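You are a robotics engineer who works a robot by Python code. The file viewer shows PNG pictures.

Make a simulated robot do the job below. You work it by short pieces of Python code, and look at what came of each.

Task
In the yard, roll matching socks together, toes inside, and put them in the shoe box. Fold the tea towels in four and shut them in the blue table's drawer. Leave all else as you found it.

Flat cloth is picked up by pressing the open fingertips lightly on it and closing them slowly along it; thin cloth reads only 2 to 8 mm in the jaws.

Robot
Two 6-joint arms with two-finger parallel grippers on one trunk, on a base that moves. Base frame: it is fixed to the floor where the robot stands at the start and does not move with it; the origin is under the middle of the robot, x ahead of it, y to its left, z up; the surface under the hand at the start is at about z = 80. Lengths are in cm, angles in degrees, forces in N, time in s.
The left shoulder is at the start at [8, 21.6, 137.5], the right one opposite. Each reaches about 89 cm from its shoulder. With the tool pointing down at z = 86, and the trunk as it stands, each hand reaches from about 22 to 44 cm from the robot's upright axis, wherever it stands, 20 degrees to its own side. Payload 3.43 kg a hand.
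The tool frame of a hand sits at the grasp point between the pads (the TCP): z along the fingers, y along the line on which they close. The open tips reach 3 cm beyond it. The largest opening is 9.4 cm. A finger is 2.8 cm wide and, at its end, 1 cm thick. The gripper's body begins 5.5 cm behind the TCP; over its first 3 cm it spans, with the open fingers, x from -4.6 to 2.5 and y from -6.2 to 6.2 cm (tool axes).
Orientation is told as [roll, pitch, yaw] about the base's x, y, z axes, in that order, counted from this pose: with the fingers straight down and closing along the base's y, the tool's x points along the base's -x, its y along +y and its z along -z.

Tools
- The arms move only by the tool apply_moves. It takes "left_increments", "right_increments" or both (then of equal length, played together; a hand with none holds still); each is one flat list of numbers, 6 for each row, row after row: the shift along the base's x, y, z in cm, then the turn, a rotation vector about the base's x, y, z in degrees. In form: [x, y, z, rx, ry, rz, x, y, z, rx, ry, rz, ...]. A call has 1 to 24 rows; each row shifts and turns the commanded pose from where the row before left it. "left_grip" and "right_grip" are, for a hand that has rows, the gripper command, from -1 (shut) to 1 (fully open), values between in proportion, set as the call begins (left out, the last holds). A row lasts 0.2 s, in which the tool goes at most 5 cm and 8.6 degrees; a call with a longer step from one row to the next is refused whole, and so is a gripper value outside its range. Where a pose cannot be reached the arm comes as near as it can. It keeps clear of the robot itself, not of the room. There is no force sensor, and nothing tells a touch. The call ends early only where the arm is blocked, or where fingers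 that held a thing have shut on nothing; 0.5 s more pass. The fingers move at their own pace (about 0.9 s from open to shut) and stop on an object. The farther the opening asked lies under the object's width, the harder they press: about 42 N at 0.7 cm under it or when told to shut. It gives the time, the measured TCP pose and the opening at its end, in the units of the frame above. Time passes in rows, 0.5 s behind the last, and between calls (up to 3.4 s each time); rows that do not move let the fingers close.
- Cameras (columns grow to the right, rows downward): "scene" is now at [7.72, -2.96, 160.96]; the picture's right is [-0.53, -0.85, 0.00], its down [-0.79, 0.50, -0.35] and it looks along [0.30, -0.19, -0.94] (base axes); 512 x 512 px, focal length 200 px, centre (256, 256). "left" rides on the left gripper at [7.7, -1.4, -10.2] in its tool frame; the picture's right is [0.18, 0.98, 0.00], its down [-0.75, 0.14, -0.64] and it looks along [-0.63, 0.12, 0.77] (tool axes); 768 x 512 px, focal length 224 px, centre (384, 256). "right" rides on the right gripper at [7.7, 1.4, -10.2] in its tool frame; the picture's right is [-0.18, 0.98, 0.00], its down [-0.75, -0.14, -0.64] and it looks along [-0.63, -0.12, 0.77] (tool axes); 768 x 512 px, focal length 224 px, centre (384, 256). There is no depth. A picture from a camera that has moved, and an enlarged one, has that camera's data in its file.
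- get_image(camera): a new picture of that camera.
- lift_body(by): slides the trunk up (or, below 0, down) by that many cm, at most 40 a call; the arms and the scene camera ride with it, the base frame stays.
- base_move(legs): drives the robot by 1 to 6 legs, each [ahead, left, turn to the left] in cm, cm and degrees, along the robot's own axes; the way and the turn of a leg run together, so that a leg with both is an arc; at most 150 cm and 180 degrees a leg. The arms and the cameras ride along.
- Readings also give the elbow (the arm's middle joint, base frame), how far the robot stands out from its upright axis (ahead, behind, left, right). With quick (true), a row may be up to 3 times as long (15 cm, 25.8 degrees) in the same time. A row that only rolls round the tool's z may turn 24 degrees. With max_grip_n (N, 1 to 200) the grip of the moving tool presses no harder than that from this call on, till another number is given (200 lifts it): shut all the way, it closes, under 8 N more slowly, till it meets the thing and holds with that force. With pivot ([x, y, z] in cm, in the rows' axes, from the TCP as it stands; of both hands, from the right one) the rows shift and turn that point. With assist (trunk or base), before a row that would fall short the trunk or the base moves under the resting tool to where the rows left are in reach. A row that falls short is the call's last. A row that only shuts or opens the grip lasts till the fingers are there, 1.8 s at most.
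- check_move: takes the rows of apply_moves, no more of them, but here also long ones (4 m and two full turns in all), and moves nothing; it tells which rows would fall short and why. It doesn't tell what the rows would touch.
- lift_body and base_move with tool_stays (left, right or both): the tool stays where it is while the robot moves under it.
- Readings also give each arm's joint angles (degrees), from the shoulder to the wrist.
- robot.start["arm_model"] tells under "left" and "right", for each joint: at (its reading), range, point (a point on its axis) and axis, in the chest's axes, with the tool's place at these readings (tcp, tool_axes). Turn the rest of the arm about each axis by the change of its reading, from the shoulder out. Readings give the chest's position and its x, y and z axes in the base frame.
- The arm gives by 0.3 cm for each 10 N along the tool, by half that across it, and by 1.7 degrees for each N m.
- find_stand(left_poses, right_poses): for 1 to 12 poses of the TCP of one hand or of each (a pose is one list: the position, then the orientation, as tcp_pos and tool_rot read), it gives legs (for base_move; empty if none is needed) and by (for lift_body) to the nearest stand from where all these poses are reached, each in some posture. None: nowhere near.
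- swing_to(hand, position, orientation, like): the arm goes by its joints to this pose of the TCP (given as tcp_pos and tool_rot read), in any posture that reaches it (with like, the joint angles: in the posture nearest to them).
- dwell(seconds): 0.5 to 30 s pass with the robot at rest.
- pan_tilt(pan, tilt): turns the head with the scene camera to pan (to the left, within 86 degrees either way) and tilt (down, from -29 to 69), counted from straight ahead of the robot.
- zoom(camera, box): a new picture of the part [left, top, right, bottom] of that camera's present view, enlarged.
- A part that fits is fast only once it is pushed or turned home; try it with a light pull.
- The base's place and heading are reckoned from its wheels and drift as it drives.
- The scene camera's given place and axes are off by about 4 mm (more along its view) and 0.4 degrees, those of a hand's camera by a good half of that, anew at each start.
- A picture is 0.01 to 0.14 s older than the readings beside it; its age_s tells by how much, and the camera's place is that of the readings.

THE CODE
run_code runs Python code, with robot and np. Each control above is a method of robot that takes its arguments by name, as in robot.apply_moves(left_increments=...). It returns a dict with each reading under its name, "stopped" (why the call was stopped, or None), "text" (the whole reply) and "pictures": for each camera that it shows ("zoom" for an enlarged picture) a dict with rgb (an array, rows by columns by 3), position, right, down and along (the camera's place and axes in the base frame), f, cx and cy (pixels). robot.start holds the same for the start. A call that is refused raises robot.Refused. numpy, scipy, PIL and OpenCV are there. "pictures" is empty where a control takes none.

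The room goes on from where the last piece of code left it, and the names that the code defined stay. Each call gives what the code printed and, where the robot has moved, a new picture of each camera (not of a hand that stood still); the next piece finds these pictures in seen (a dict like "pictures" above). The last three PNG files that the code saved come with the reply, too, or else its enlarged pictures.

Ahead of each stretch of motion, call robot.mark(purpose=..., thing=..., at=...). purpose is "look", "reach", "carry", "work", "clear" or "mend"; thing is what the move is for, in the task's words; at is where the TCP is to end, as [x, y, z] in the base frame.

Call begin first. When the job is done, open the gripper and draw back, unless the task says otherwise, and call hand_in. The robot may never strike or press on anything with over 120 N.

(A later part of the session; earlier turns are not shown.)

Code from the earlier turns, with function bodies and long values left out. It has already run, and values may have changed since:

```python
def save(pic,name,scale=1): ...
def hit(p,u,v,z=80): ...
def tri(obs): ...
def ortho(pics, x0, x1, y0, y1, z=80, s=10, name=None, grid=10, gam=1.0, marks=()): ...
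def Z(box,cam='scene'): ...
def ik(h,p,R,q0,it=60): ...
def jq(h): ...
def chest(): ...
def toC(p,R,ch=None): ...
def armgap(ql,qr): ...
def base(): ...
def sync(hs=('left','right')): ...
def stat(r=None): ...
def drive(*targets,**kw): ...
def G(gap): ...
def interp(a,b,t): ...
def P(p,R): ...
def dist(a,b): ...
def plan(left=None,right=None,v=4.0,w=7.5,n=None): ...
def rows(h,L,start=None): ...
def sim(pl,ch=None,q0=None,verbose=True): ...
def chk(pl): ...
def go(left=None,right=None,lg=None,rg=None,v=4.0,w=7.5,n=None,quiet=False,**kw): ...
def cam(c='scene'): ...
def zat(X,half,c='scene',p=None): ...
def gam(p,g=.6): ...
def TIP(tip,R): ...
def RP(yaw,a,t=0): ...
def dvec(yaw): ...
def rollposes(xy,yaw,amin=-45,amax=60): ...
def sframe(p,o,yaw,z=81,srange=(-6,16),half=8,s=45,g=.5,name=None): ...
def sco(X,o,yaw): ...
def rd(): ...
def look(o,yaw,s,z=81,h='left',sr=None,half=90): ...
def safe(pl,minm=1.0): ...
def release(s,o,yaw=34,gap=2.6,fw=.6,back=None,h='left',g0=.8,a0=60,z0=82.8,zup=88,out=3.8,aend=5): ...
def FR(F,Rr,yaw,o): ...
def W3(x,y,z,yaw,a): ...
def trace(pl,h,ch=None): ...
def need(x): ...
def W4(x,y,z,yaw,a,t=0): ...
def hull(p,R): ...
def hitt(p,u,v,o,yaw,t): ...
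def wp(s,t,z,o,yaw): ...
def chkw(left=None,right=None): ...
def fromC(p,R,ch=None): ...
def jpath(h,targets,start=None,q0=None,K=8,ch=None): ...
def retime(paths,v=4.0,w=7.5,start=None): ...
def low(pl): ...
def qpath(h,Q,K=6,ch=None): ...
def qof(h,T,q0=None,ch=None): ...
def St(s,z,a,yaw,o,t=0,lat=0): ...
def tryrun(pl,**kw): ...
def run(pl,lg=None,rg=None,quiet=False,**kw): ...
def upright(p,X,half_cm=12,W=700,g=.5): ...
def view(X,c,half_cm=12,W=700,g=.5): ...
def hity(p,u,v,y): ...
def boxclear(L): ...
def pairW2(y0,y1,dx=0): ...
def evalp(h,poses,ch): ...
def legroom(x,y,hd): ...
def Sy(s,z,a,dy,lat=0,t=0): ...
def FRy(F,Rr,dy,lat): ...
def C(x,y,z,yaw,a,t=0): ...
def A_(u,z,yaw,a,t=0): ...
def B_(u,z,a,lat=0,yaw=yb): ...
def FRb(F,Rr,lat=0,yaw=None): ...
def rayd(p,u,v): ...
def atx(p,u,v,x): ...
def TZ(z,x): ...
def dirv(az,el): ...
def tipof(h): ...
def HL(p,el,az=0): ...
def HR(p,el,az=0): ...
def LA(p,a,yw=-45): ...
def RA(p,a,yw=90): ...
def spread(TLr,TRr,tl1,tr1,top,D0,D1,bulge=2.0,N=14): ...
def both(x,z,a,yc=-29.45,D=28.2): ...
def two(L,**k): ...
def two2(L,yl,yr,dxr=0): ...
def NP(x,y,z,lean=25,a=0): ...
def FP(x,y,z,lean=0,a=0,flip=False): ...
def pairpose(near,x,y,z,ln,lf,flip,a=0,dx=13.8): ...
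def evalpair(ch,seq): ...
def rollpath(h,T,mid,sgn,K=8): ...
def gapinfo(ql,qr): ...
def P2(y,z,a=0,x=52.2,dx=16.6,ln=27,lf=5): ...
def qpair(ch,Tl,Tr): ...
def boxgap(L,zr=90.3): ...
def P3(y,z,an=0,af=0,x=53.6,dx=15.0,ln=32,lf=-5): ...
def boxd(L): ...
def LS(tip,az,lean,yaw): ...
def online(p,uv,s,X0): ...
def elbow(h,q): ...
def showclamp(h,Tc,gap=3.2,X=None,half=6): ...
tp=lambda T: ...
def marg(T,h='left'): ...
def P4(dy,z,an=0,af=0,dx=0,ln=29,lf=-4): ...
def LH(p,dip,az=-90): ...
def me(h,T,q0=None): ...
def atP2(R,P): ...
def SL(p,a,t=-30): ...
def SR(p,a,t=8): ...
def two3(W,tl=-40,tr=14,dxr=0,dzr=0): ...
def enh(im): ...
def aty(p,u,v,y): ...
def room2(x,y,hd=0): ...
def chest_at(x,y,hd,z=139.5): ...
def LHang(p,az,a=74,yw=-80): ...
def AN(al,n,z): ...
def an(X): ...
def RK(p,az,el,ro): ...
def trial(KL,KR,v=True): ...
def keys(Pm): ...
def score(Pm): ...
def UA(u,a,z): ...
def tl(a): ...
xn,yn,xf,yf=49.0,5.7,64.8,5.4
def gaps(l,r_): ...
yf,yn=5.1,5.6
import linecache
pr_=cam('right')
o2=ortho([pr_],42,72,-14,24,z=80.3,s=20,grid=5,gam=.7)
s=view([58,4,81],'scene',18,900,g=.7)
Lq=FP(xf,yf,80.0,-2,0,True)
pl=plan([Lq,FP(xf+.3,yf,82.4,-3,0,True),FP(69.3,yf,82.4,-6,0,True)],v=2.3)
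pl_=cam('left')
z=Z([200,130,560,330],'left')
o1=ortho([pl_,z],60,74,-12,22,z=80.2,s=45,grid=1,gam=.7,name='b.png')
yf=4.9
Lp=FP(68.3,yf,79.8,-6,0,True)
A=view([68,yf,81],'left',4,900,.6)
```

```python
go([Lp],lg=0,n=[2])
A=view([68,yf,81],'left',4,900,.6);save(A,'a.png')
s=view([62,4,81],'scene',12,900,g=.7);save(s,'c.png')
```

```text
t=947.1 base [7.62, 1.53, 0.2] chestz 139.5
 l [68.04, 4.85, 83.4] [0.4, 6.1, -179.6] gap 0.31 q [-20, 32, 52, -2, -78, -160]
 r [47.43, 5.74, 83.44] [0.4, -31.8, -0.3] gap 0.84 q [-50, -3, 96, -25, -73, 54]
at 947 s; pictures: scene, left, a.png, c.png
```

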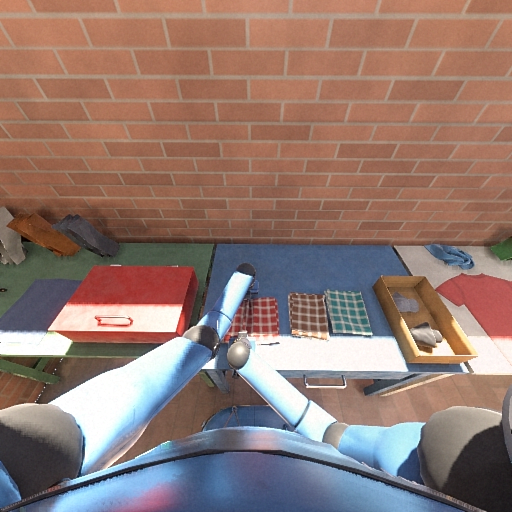

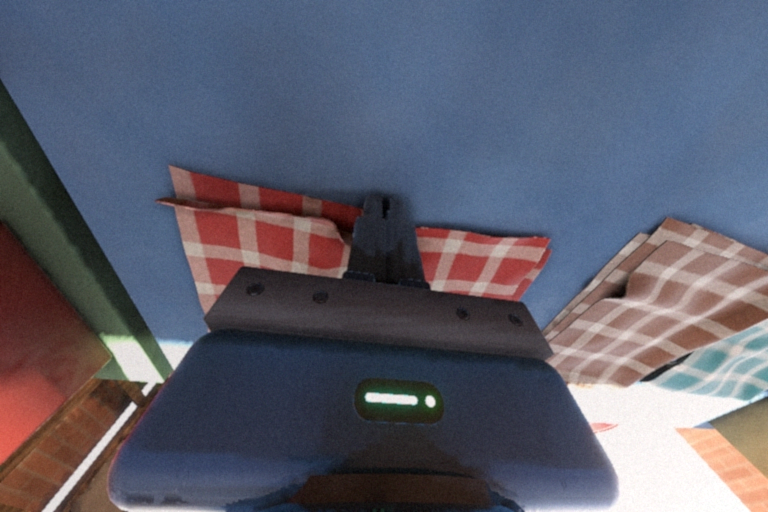

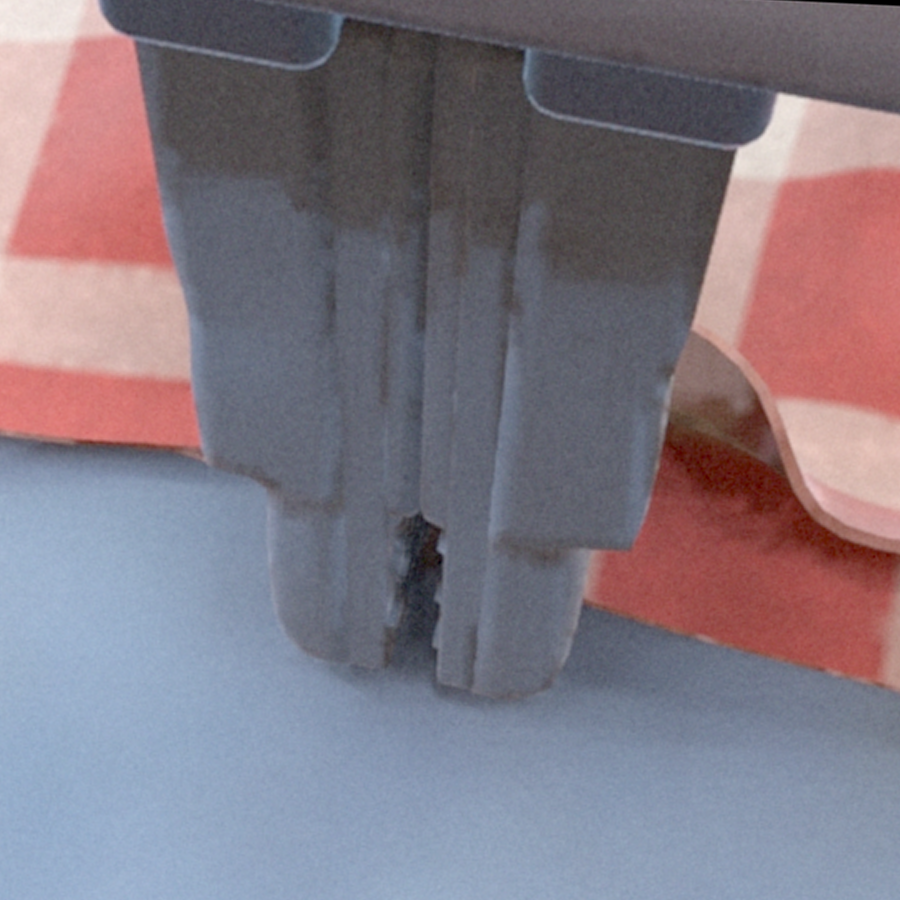

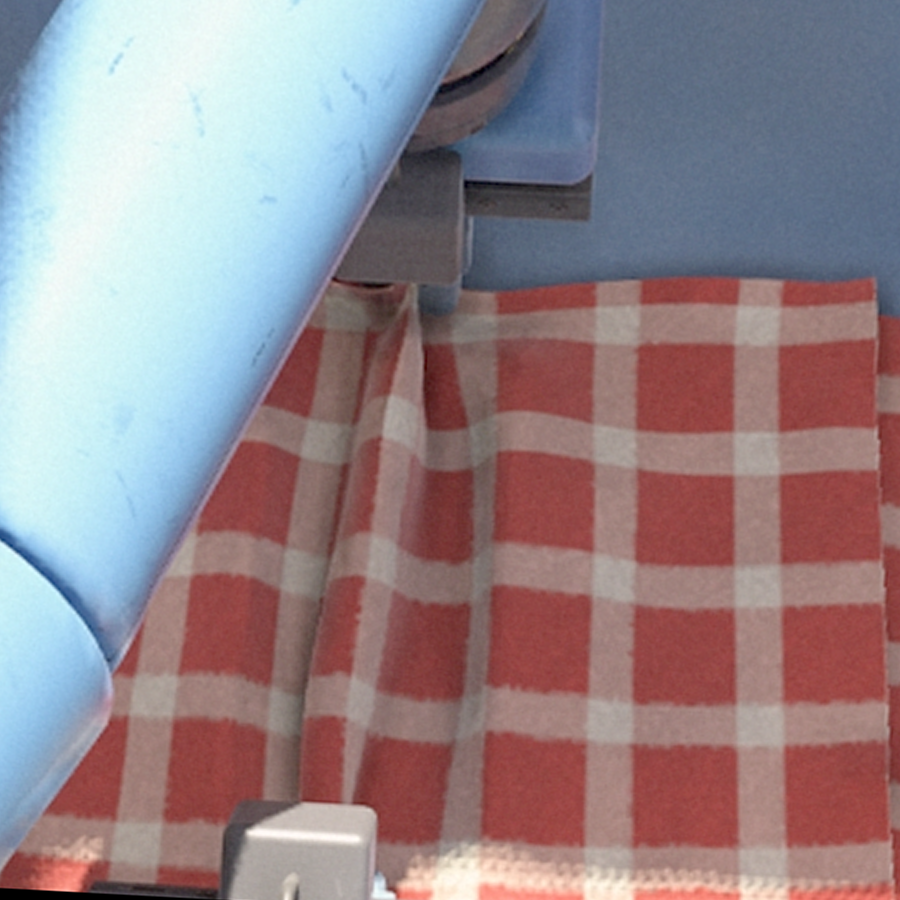

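```python
xf=68.0
seqA=[(0,85,7,-4,0,31,-6),(.8,90,14,-7,0,31,-6),(1.8,94.8,20,-9,.3,33,-6)]
seqB=[(5.2,94.2,21,-9,.3,33,-6),(3,92.8,19,-7,0,32,-6),(-2,92.0,16,-4,-.3,32,-7),(-5.3,90.1,13,0,-.6,31,-9),(-8.6,87.4,12,4,-.9,30,-11),(-12.3,84.2,13,8,-1.2,29,-13),(-15.2,81.7,14,11,-1.5,28,-15)]
seqC=[(-17.3,82.1,6,4,-1.5,27,-15),(-17.5,86,3,0,-1.5,27,-13)]
Q={h:jq(h) for h in('left','right')};ch=chest()
for s_ in seqA+seqB+seqC:
    l,r_=P4(*s_)
    Q['left'],e1=ik('left',*toC(*l,ch),Q['left'],80);Q['right'],e2=ik('right',*toC(*r_,ch),Q['right'],80)
    print(s_[:2],round(e1,1),round(e2,1),round(armgap(Q['left'],Q['right']),1),Q['left'].round(),Q['right'].round())
S_=[P4(*s_) for s_ in seqA+seqB+seqC]
r=robot.check_move(left_increments=rows('left',[s_[0] for s_ in S_]),right_increments=rows('right',[s_[1] for s_ in S_]));print(r['text'][:500])
robot.mark(purpose='work',thing='red tea towel, second fold',at=[float(x) for x in S_[9][0][0]])
go([S_[0][0]],[S_[0][1]],v=2)
A=view([68,yf,82],'left',8,900,.6);B=view([49,yn,82],'right',8,900,.55);save(np.hstack([A['rgb'],B['rgb']]),'a.png')
```

```text
(0, 85) 0.0 0.0 3.0 [ -18.   29.   65.    2.  -87. -162.] [-47.  -6. 107. -18. -76.  50.]
(0.8, 90) 0.0 0.0 3.8 [ -16.   29.   75.    5.  -96. -163.] [-45.  -7. 116. -13. -78.  48.]
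(1.8, 94.8) 0.0 0.0 2.2 [ -14.   30.   81.    7. -103. -163.] [-45.  -6. 123. -10. -80.  49.]
(5.2, 94.2) 0.0 0.0 1.3 [ -10.   28.   83.    8. -103. -167.] [-48.  -3. 118. -12. -79.  53.]
(3, 92.8) 0.0 0.0 2.3 [ -14.   28.   80.    5. -101. -165.] [-46.  -5. 119. -11. -79.  51.]
(-2, 92.0) 0.0 0.0 3.8 [ -20.   30.   76.    1.  -98. -159.] [-41. -11. 123. -10. -78.  45.]
(-5.3, 90.1) 0.0 0.0 4.6 [ -26.   31.   71.   -4.  -94. -155.] [-37. -13. 123.  -9. -77.  41.]
(-8.6, 87.4) 0.0 0.0 5.2 [ -31.   34.   62.   -9.  -88. -150.] [-32. -17. 121.  -7. -73.  35.]
(-12.3, 84.2) 0.0 0.0 6.8 [ -36.   39.   45.  -14.  -79. -143.] [-23. -20. 118.  -0. -66.  26.]
(-15.2, 81.7) 0.1 0.0 9.1 [ -40.   53.   12.  -20.  -62. -133.] [-15. -22. 115.   6. -62.  17.]
(-17.3, 82.1) 0.0 0.0 7.2 [ -39.   46.   29.  -14.  -66. -137.] [-16. -21. 116.  -2. -68.  18.]
(-17.5, 86) 0.0 0.0 6.2 [ -38.   41.   46.   -8.  -77. -141.] [-19. -20. 123.  -6. -76.  20.]
every row is in reach
t=948.2 base [7.62, 1.53, 0.2] chestz 139.5
 l [67.71, 5.07, 88.11] [4.2, 5.9, -179.3] gap 0.31 q [-18, 29, 66, 2, -88, -161]
 r [47.43, 5.25, 88.27] [8.1, -30.7, -4.2] gap 0.79 q [-48, -6, 108, -19, -76, 50]
at 948 s; pictures: scene, right, left, a.png
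```

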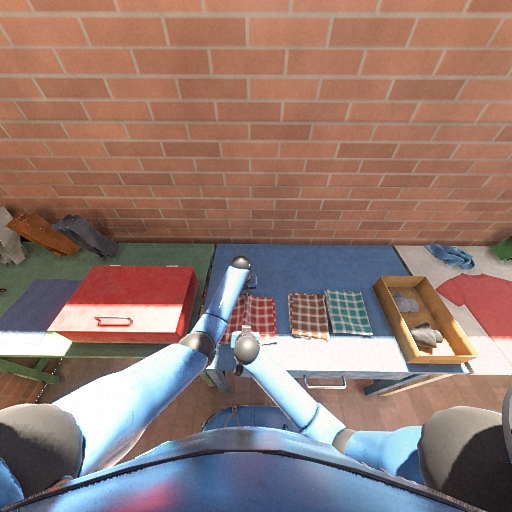

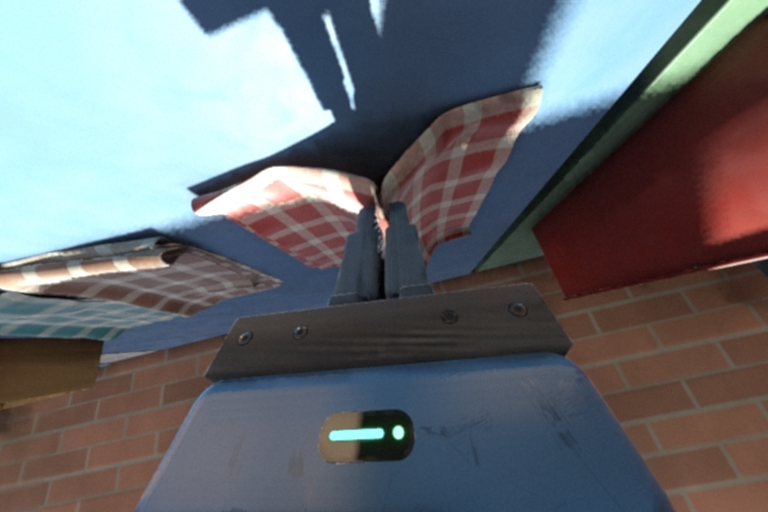

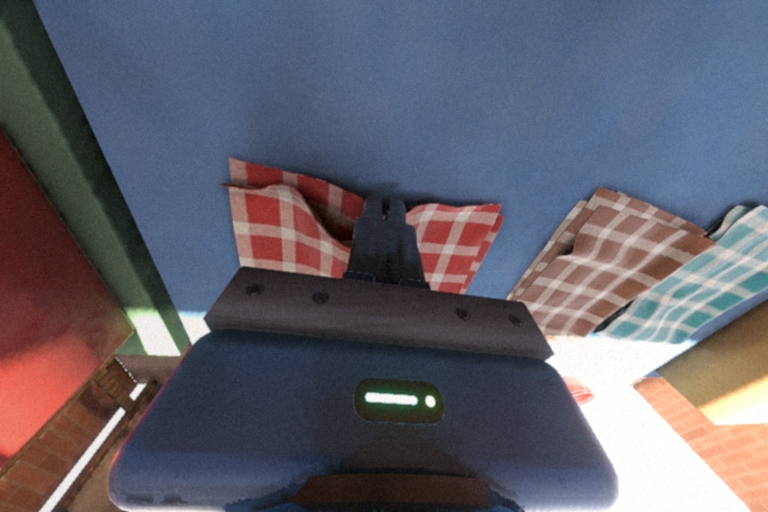

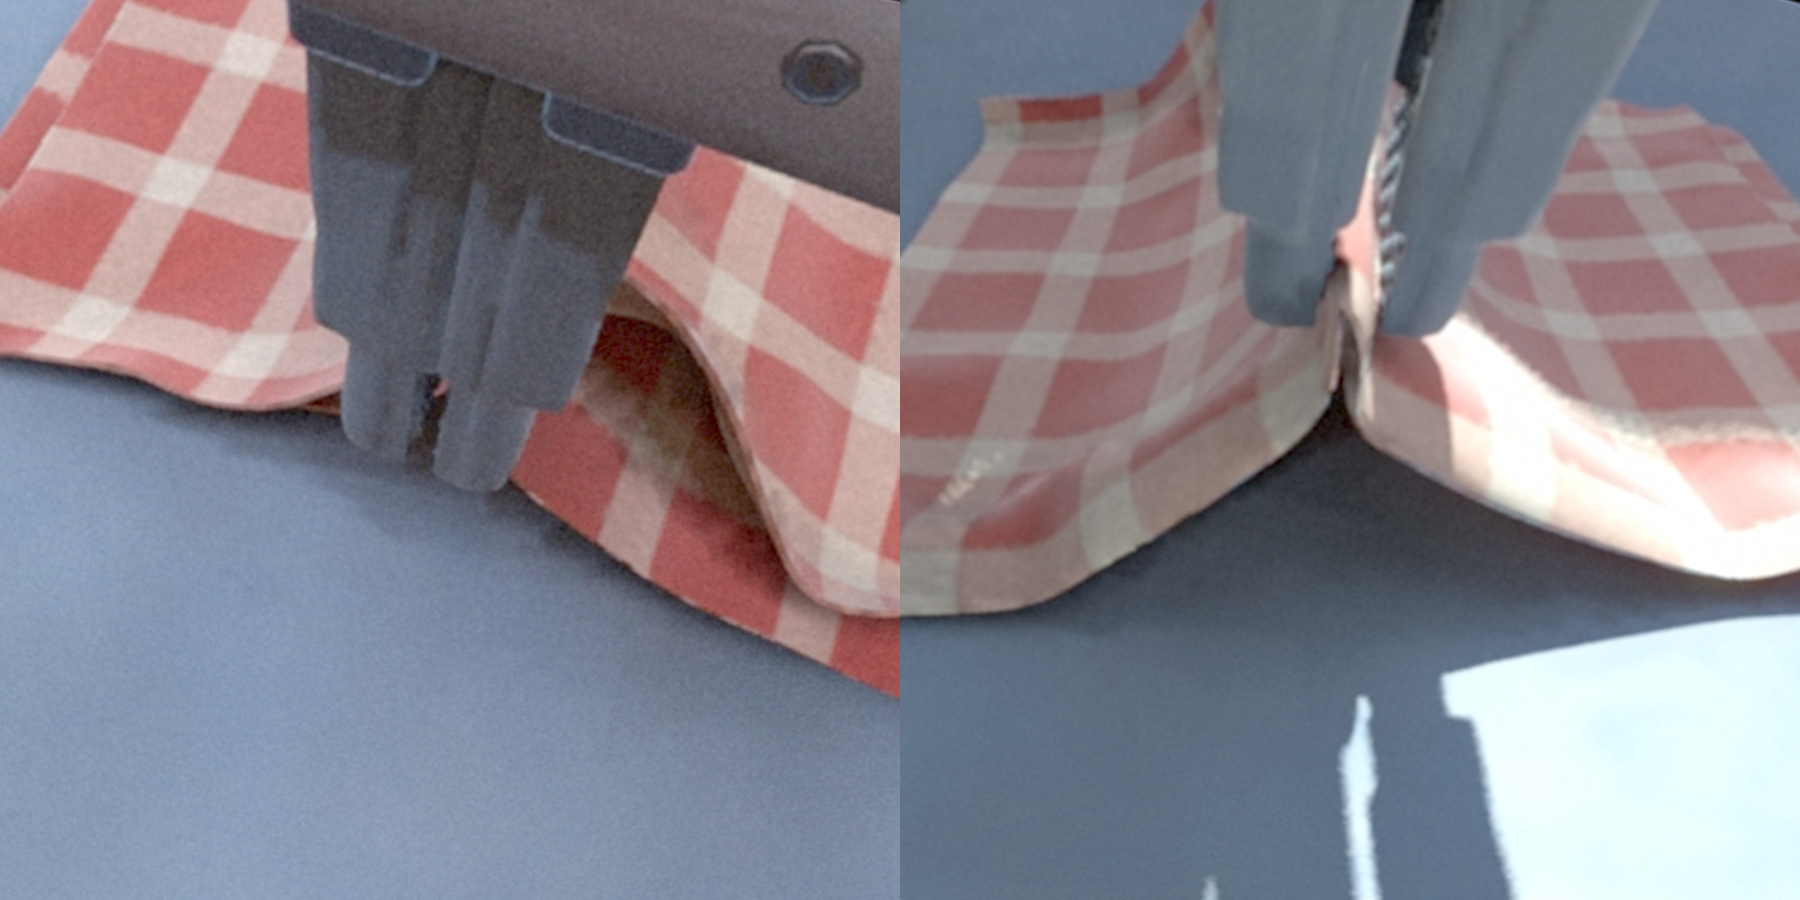

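```python
p=seen['left'];print(hit(p,229,157,80.2).round(1),hit(p,503,212,80.2).round(1),hit(p,501,205,80.5).round(1))
go([S_[1][0],S_[2][0]],[S_[1][1],S_[2][1]],v=2.5,w=5)
A=view([67,yf+1,86],'left',11,900,.6);B=view([49,yn+1,87],'right',11,900,.55);save(np.hstack([A['rgb'],B['rgb']]),'a.png')
s=view([58,5,86],'scene',16,900,g=.7);save(s,'c.png')
```

```text
[69.2 16.3 80.2] [68.3 -7.1 80.2] [69.  -6.3 80.5]
t=950.6 base [7.62, 1.53, 0.2] chestz 139.5
 l [67.95, 7.14, 97.92] [9.0, 5.9, -178.8] gap 0.31 q [-14, 29, 82, 7, -104, -163]
 r [47.68, 6.56, 97.97] [23.6, -31.0, -12.5] gap 0.79 q [-45, -6, 123, -11, -80, 49]
at 953 s; pictures: scene, right, left, a.png, c.png
```

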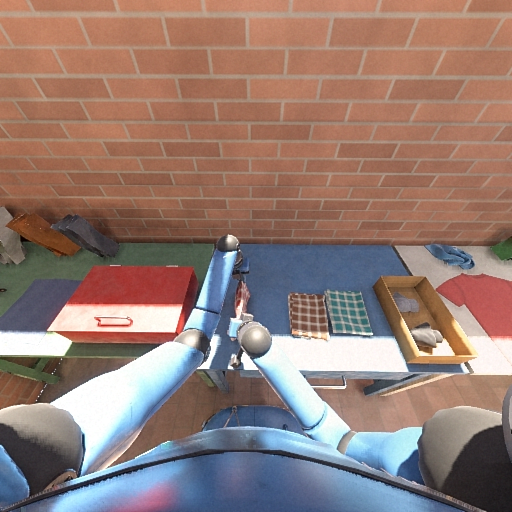

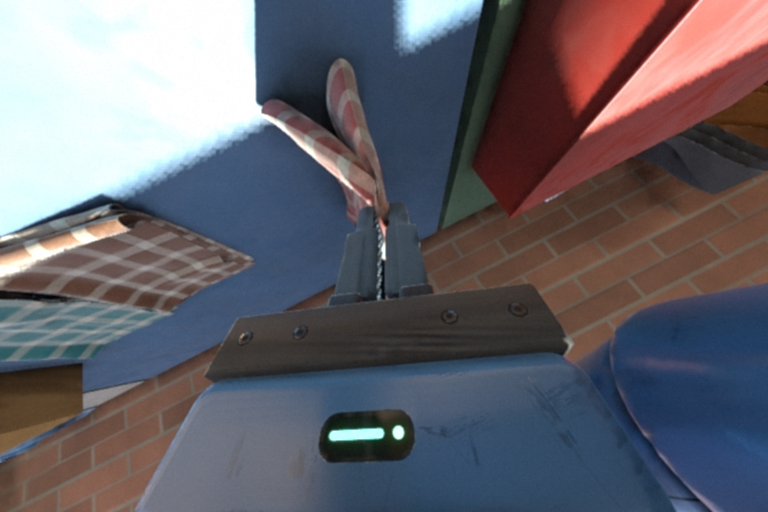

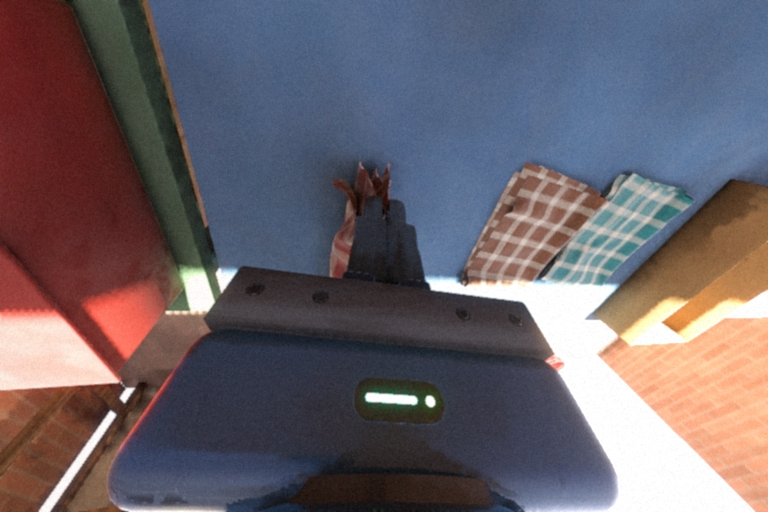

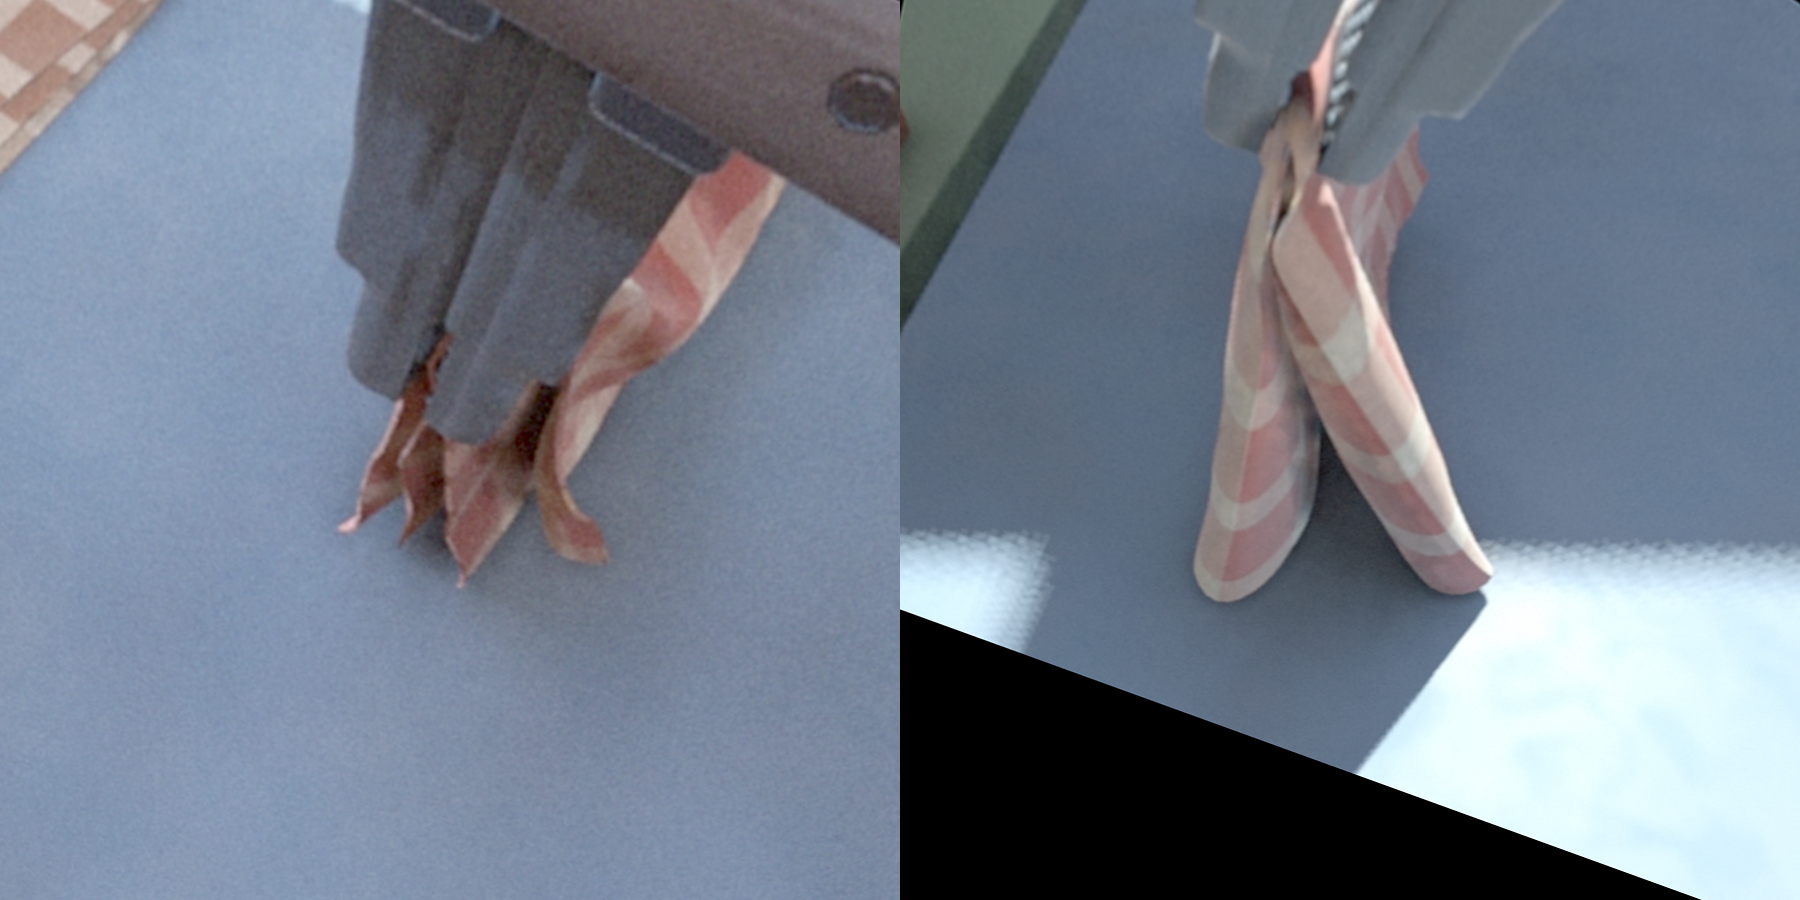

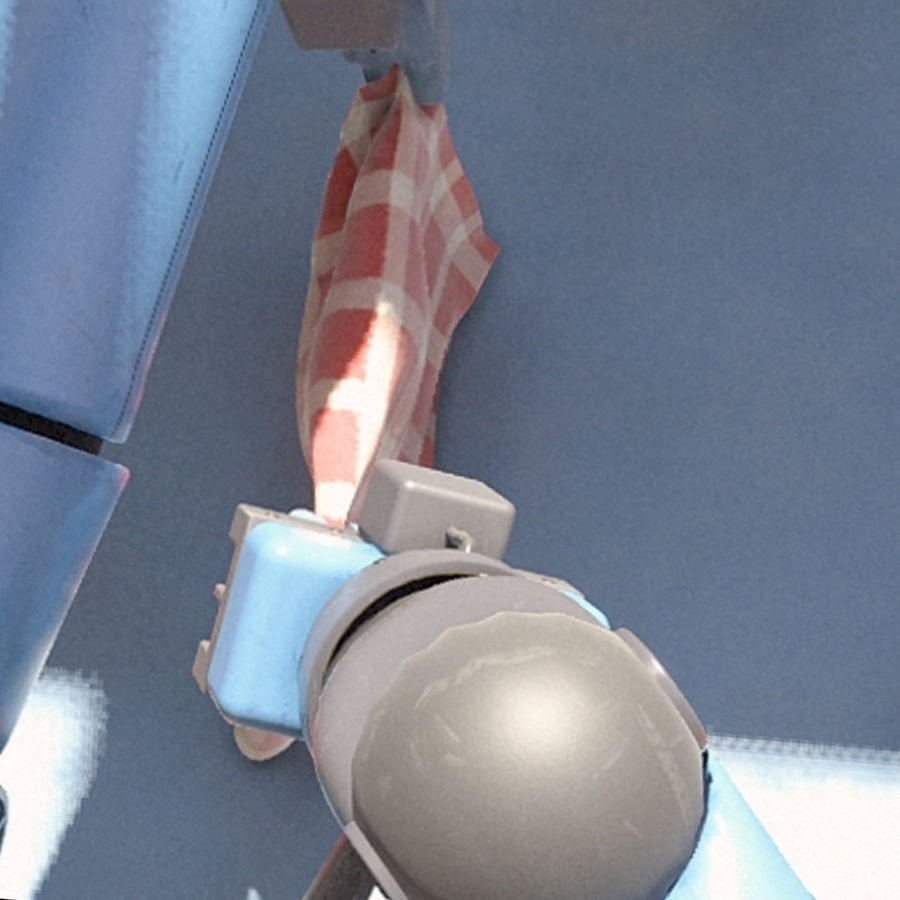

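```python
print(tri([(B,322,600),(s,260,760)]))
print(tri([(A,339,529),(s,497,249)]),tri([(B,1427-900,178),(s,497,249)]))
for uv in((590,578),(560,594),(587,602)): print(hit(B,*uv,80.1).round(1),hit(B,*uv,81).round(1))
for uv in((339,529),(402,545),(461,586),(606,560)): print(hit(A,*uv,80.1).round(1),hit(A,*uv,81.5).round(1))
print(tipof('left'),tipof('right'))
B2=view([48,4,82],'right',6,900,.6);save(B2,'a.png')
```

```text
(array([46.90537503, 10.25508985, 83.20992072]), [0.32, 0.32])
(array([69.11951417,  3.89158294, 81.80773514]), [0.32, 0.32]) (array([68.31935176,  3.84563771, 82.76979565]), [0.32, 0.32])
[49.7  2.2 80.1] [49.2  2.4 81. ]
[49.1  3.2 80.1] [48.6  3.3 81. ]
[48.9  2.4 80.1] [48.3  2.6 81. ]
[68.9  3.1 80.1] [69.2  3.5 81.5]
[68.3  5.  80.1] [68.7  5.3 81.5]
[68.5  7.2 80.1] [68.8  7.3 81.5]
[65.7 10.5 80.1] [66.1 10.5 81.5]
[68.3         6.7        94.94633985] [49.3         7.4        95.56249465]
at 953 s; pictures: a.png
```

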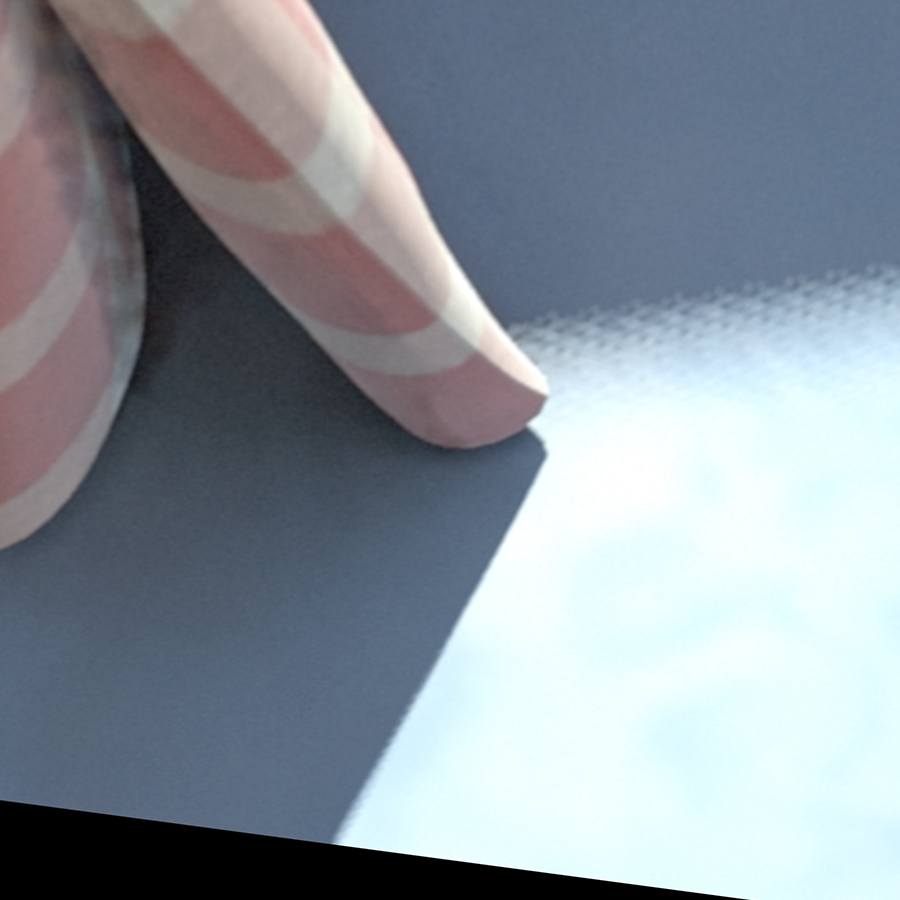

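```python
def P5(dy,zf,zn,an,af,dx,ln,lf): return FP(xf+dx,yf+dy,zf,lf,af,True),NP(xn+dx,yn+dy,zn,ln,an)
sB1=[(5.2,94.2,94.8,23,-9,.3,33,-6),(3.4,92.6,93.5,22,-7,0,32,-6),(-2,92.0,92.8,18,-4,-.3,32,-7),(-5.3,90.4,91.0,15,0,-.6,31,-9)]
S_=[P5(*s_) for s_ in sB1]
pl=plan([s_[0] for s_ in S_],[s_[1] for s_ in S_],v=2.6,w=7);sim(pl);r=chk(pl)
if 'every row' in r['text']:
    run(pl)
    A=view([67,3,84],'left',11,900,.6);B=view([48,3,85],'right',11,900,.55);save(np.hstack([A['rgb'],B['rgb']]),'a.png')
    s=view([58,3,84],'scene',16,900,g=.7);save(s,'c.png')
```

```text
sim rows 8 {'left': 'err 0.0 margin 5 step 3 q [ -26   31   72   -4  -95 -155]', 'right': 'err 0.0 margin 22 step 2 q [-36 -14 125  -8 -77  40]'} armgap 1.0
check: every row is in reach
t=954.8 base [7.62, 1.53, 0.2] chestz 139.5
 l [66.93, -0.35, 93.57] [0.5, 9.1, -179.8] gap 0.29 q [-26, 31, 72, -4, -95, -155]
 r [46.83, -0.34, 94.21] [17.5, -29.8, -8.8] gap 0.66 q [-36, -14, 125, -7, -77, 40]
at 955 s; pictures: scene, right, left, a.png, c.png
```

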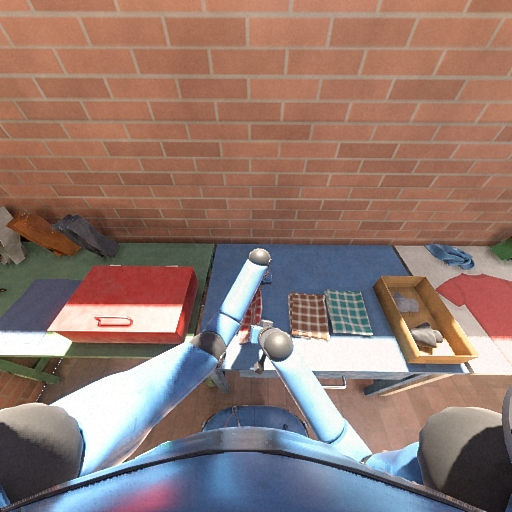

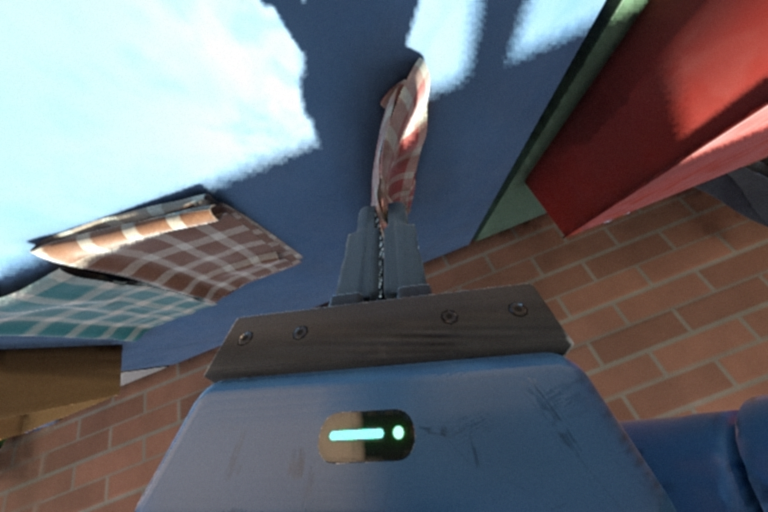

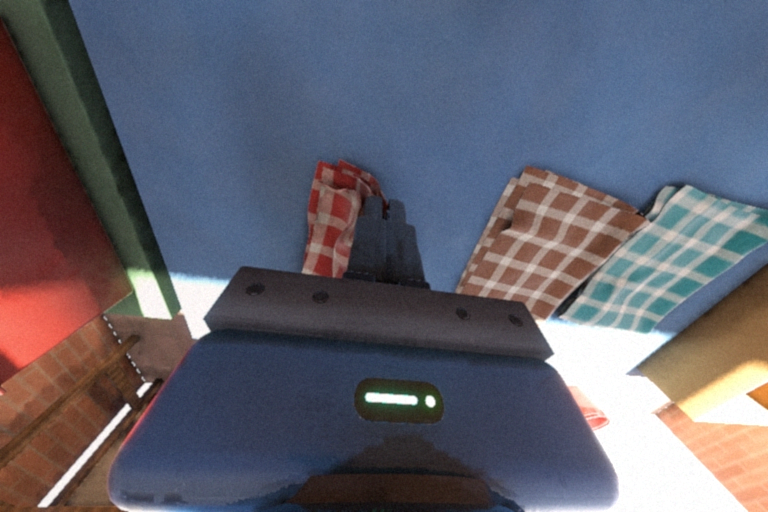

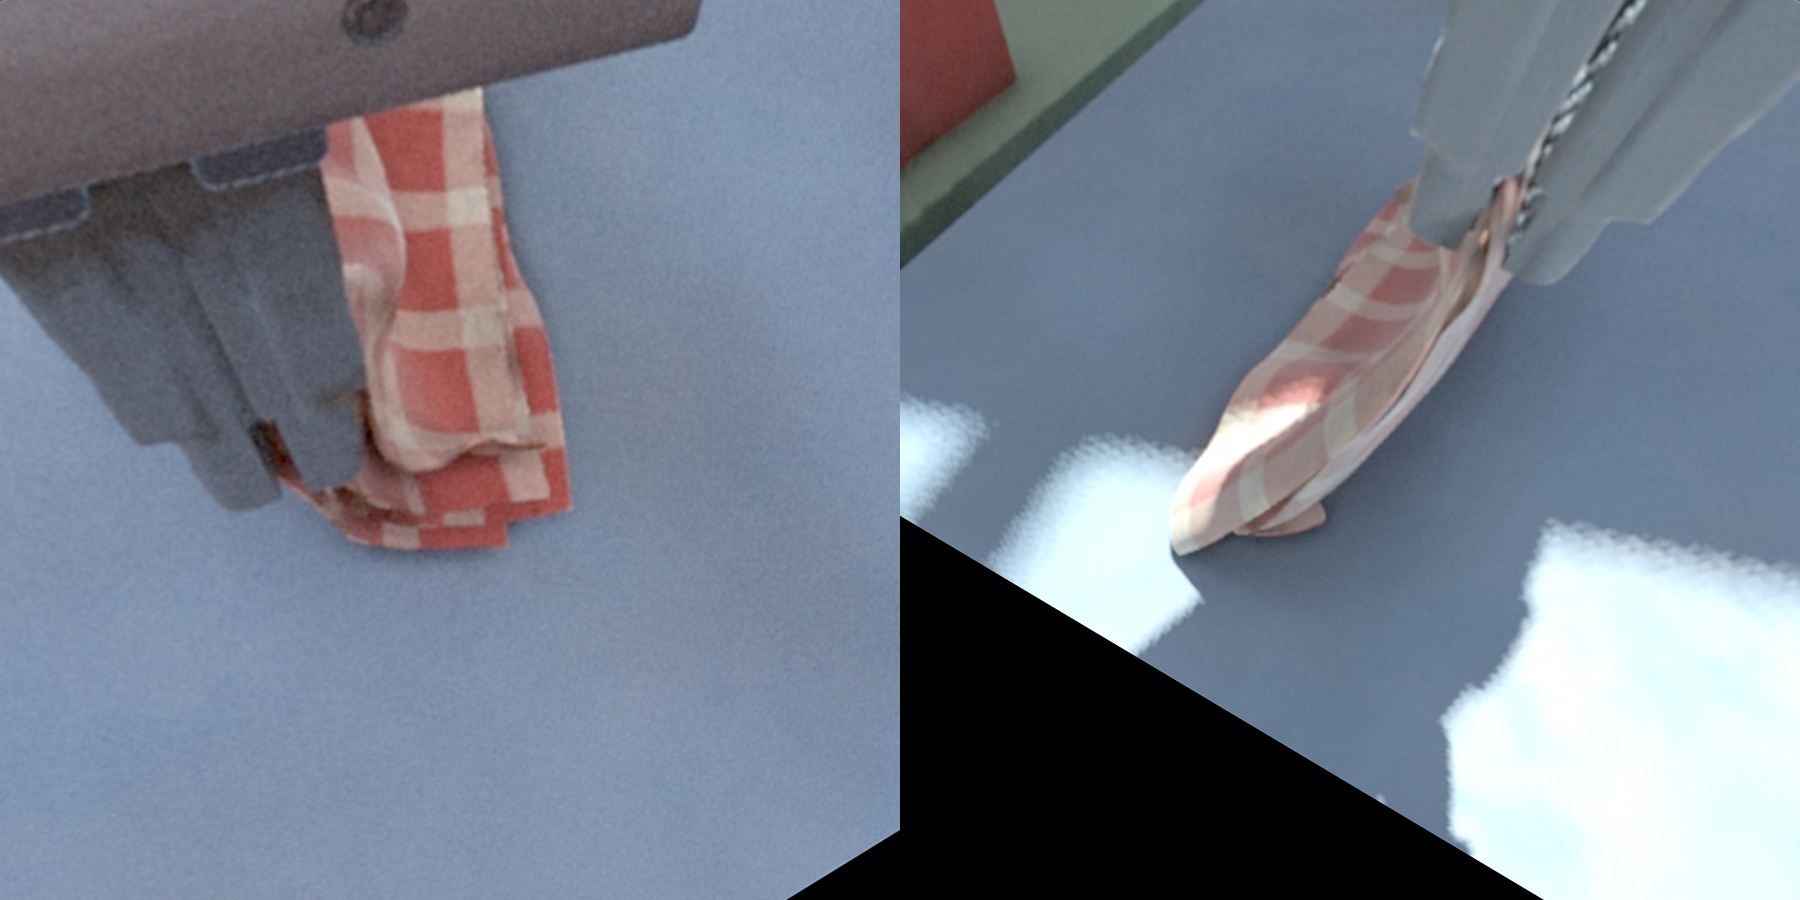

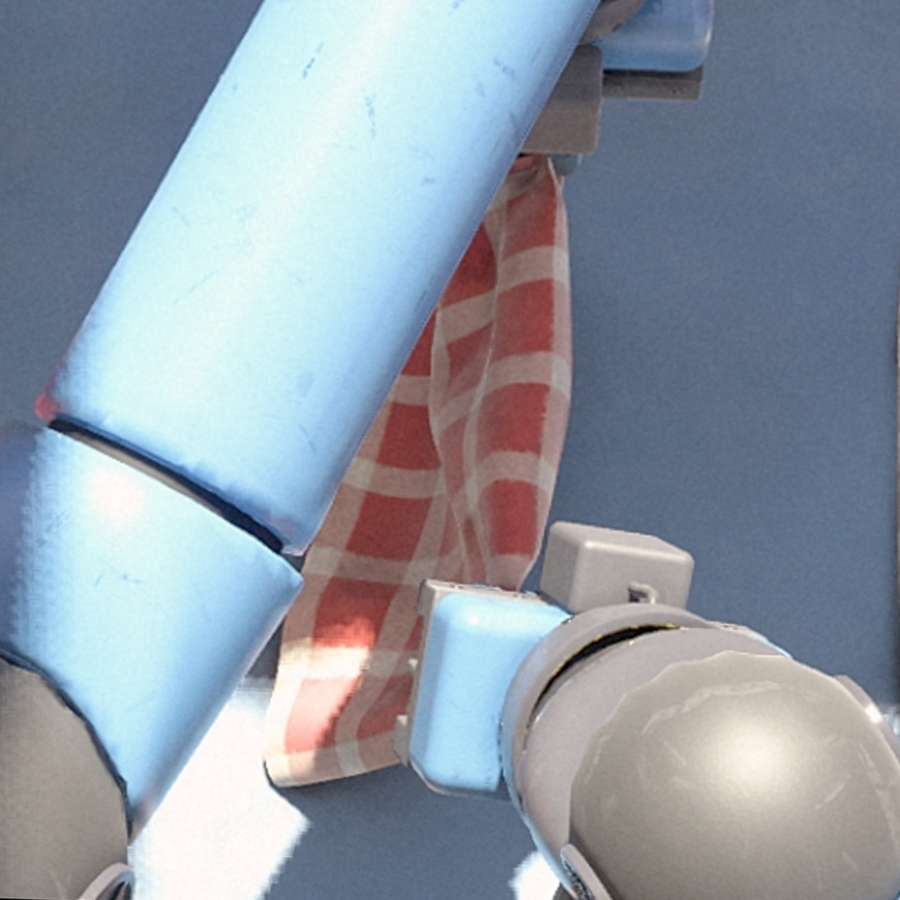

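```python
for n,uv in (('tuck tip',(425,520)),('tuck bend',(340,533)),('upper corner',(282,553))): print(n,hit(B,*uv,80.3).round(1))
for uv in ((508,546),(571,511),(549,497),(547,446),(485,130)): print(hit(A,*uv,80.3).round(1))
print(hit(s,272,785,80.6).round(1))
B2=view([48.5,7,81],'right',4.5,1000,.6);save(enh(B2['rgb']),'a.png')
```

```text
tuck tip [49.3  4.1 80.3]
tuck bend [48.2  6.4 80.3]
upper corner [47.1  7.8 80.3]
[69.1  4.1 80.3]
[68.6  6.1 80.3]
[68.1  5.6 80.3]
[66.6  6.  80.3]
[55.9  7.5 80.3]
[46.4  8.7 80.6]
at 955 s; pictures: a.png
```

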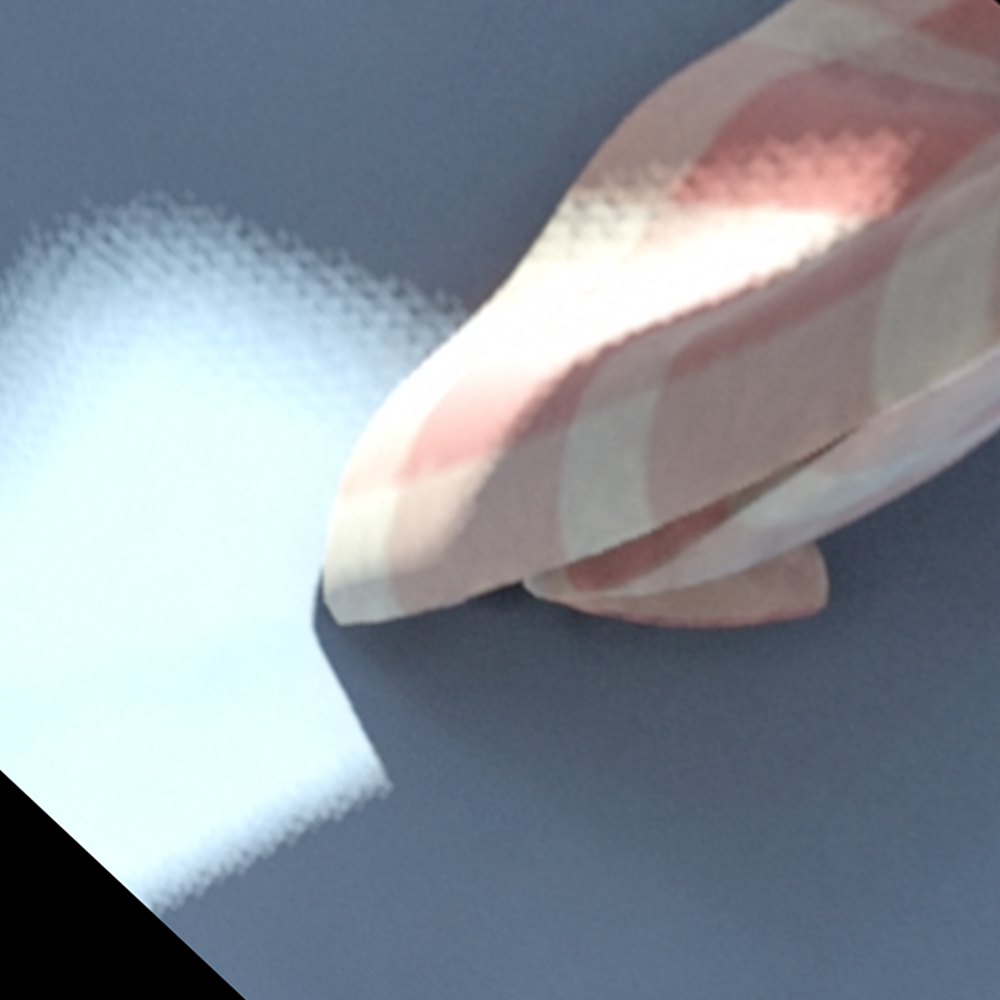

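```python
S_=[P5(-8.3,89.2,91.2,15,3,-.9,30,-11),P5(-10.6,87.4,90.3,15,5,-1.1,30,-12)]
pl=plan([s_[0] for s_ in S_],[s_[1] for s_ in S_],v=1.6,w=7);sim(pl);r=chk(pl)
if 'every row' in r['text']:
    run(pl)
    A=view([67,0,84],'left',11,900,.6);B=view([48,2,83],'right',8,900,.55);save(np.hstack([A['rgb'],B['rgb']]),'a.png')
```

```text
sim rows 5 {'left': 'err 0.0 margin 18 step 4 q [ -33   35   59  -11  -87 -147]', 'right': 'err 0.0 margin 19 step 2 q [-26 -19 128  -1 -75  30]'} armgap 4.1
check: every row is in reach
t=957.1 base [7.62, 1.53, 0.2] chestz 139.5
 l [66.27, -5.94, 90.62] [-4.9, 11.7, 179.3] gap 0.29 q [-33, 35, 59, -10, -87, -147]
 r [46.41, -5.69, 93.52] [17.5, -29.3, -8.7] gap 0.66 q [-26, -19, 128, -1, -75, 30]
at 957 s; pictures: scene, right, left, a.png
```

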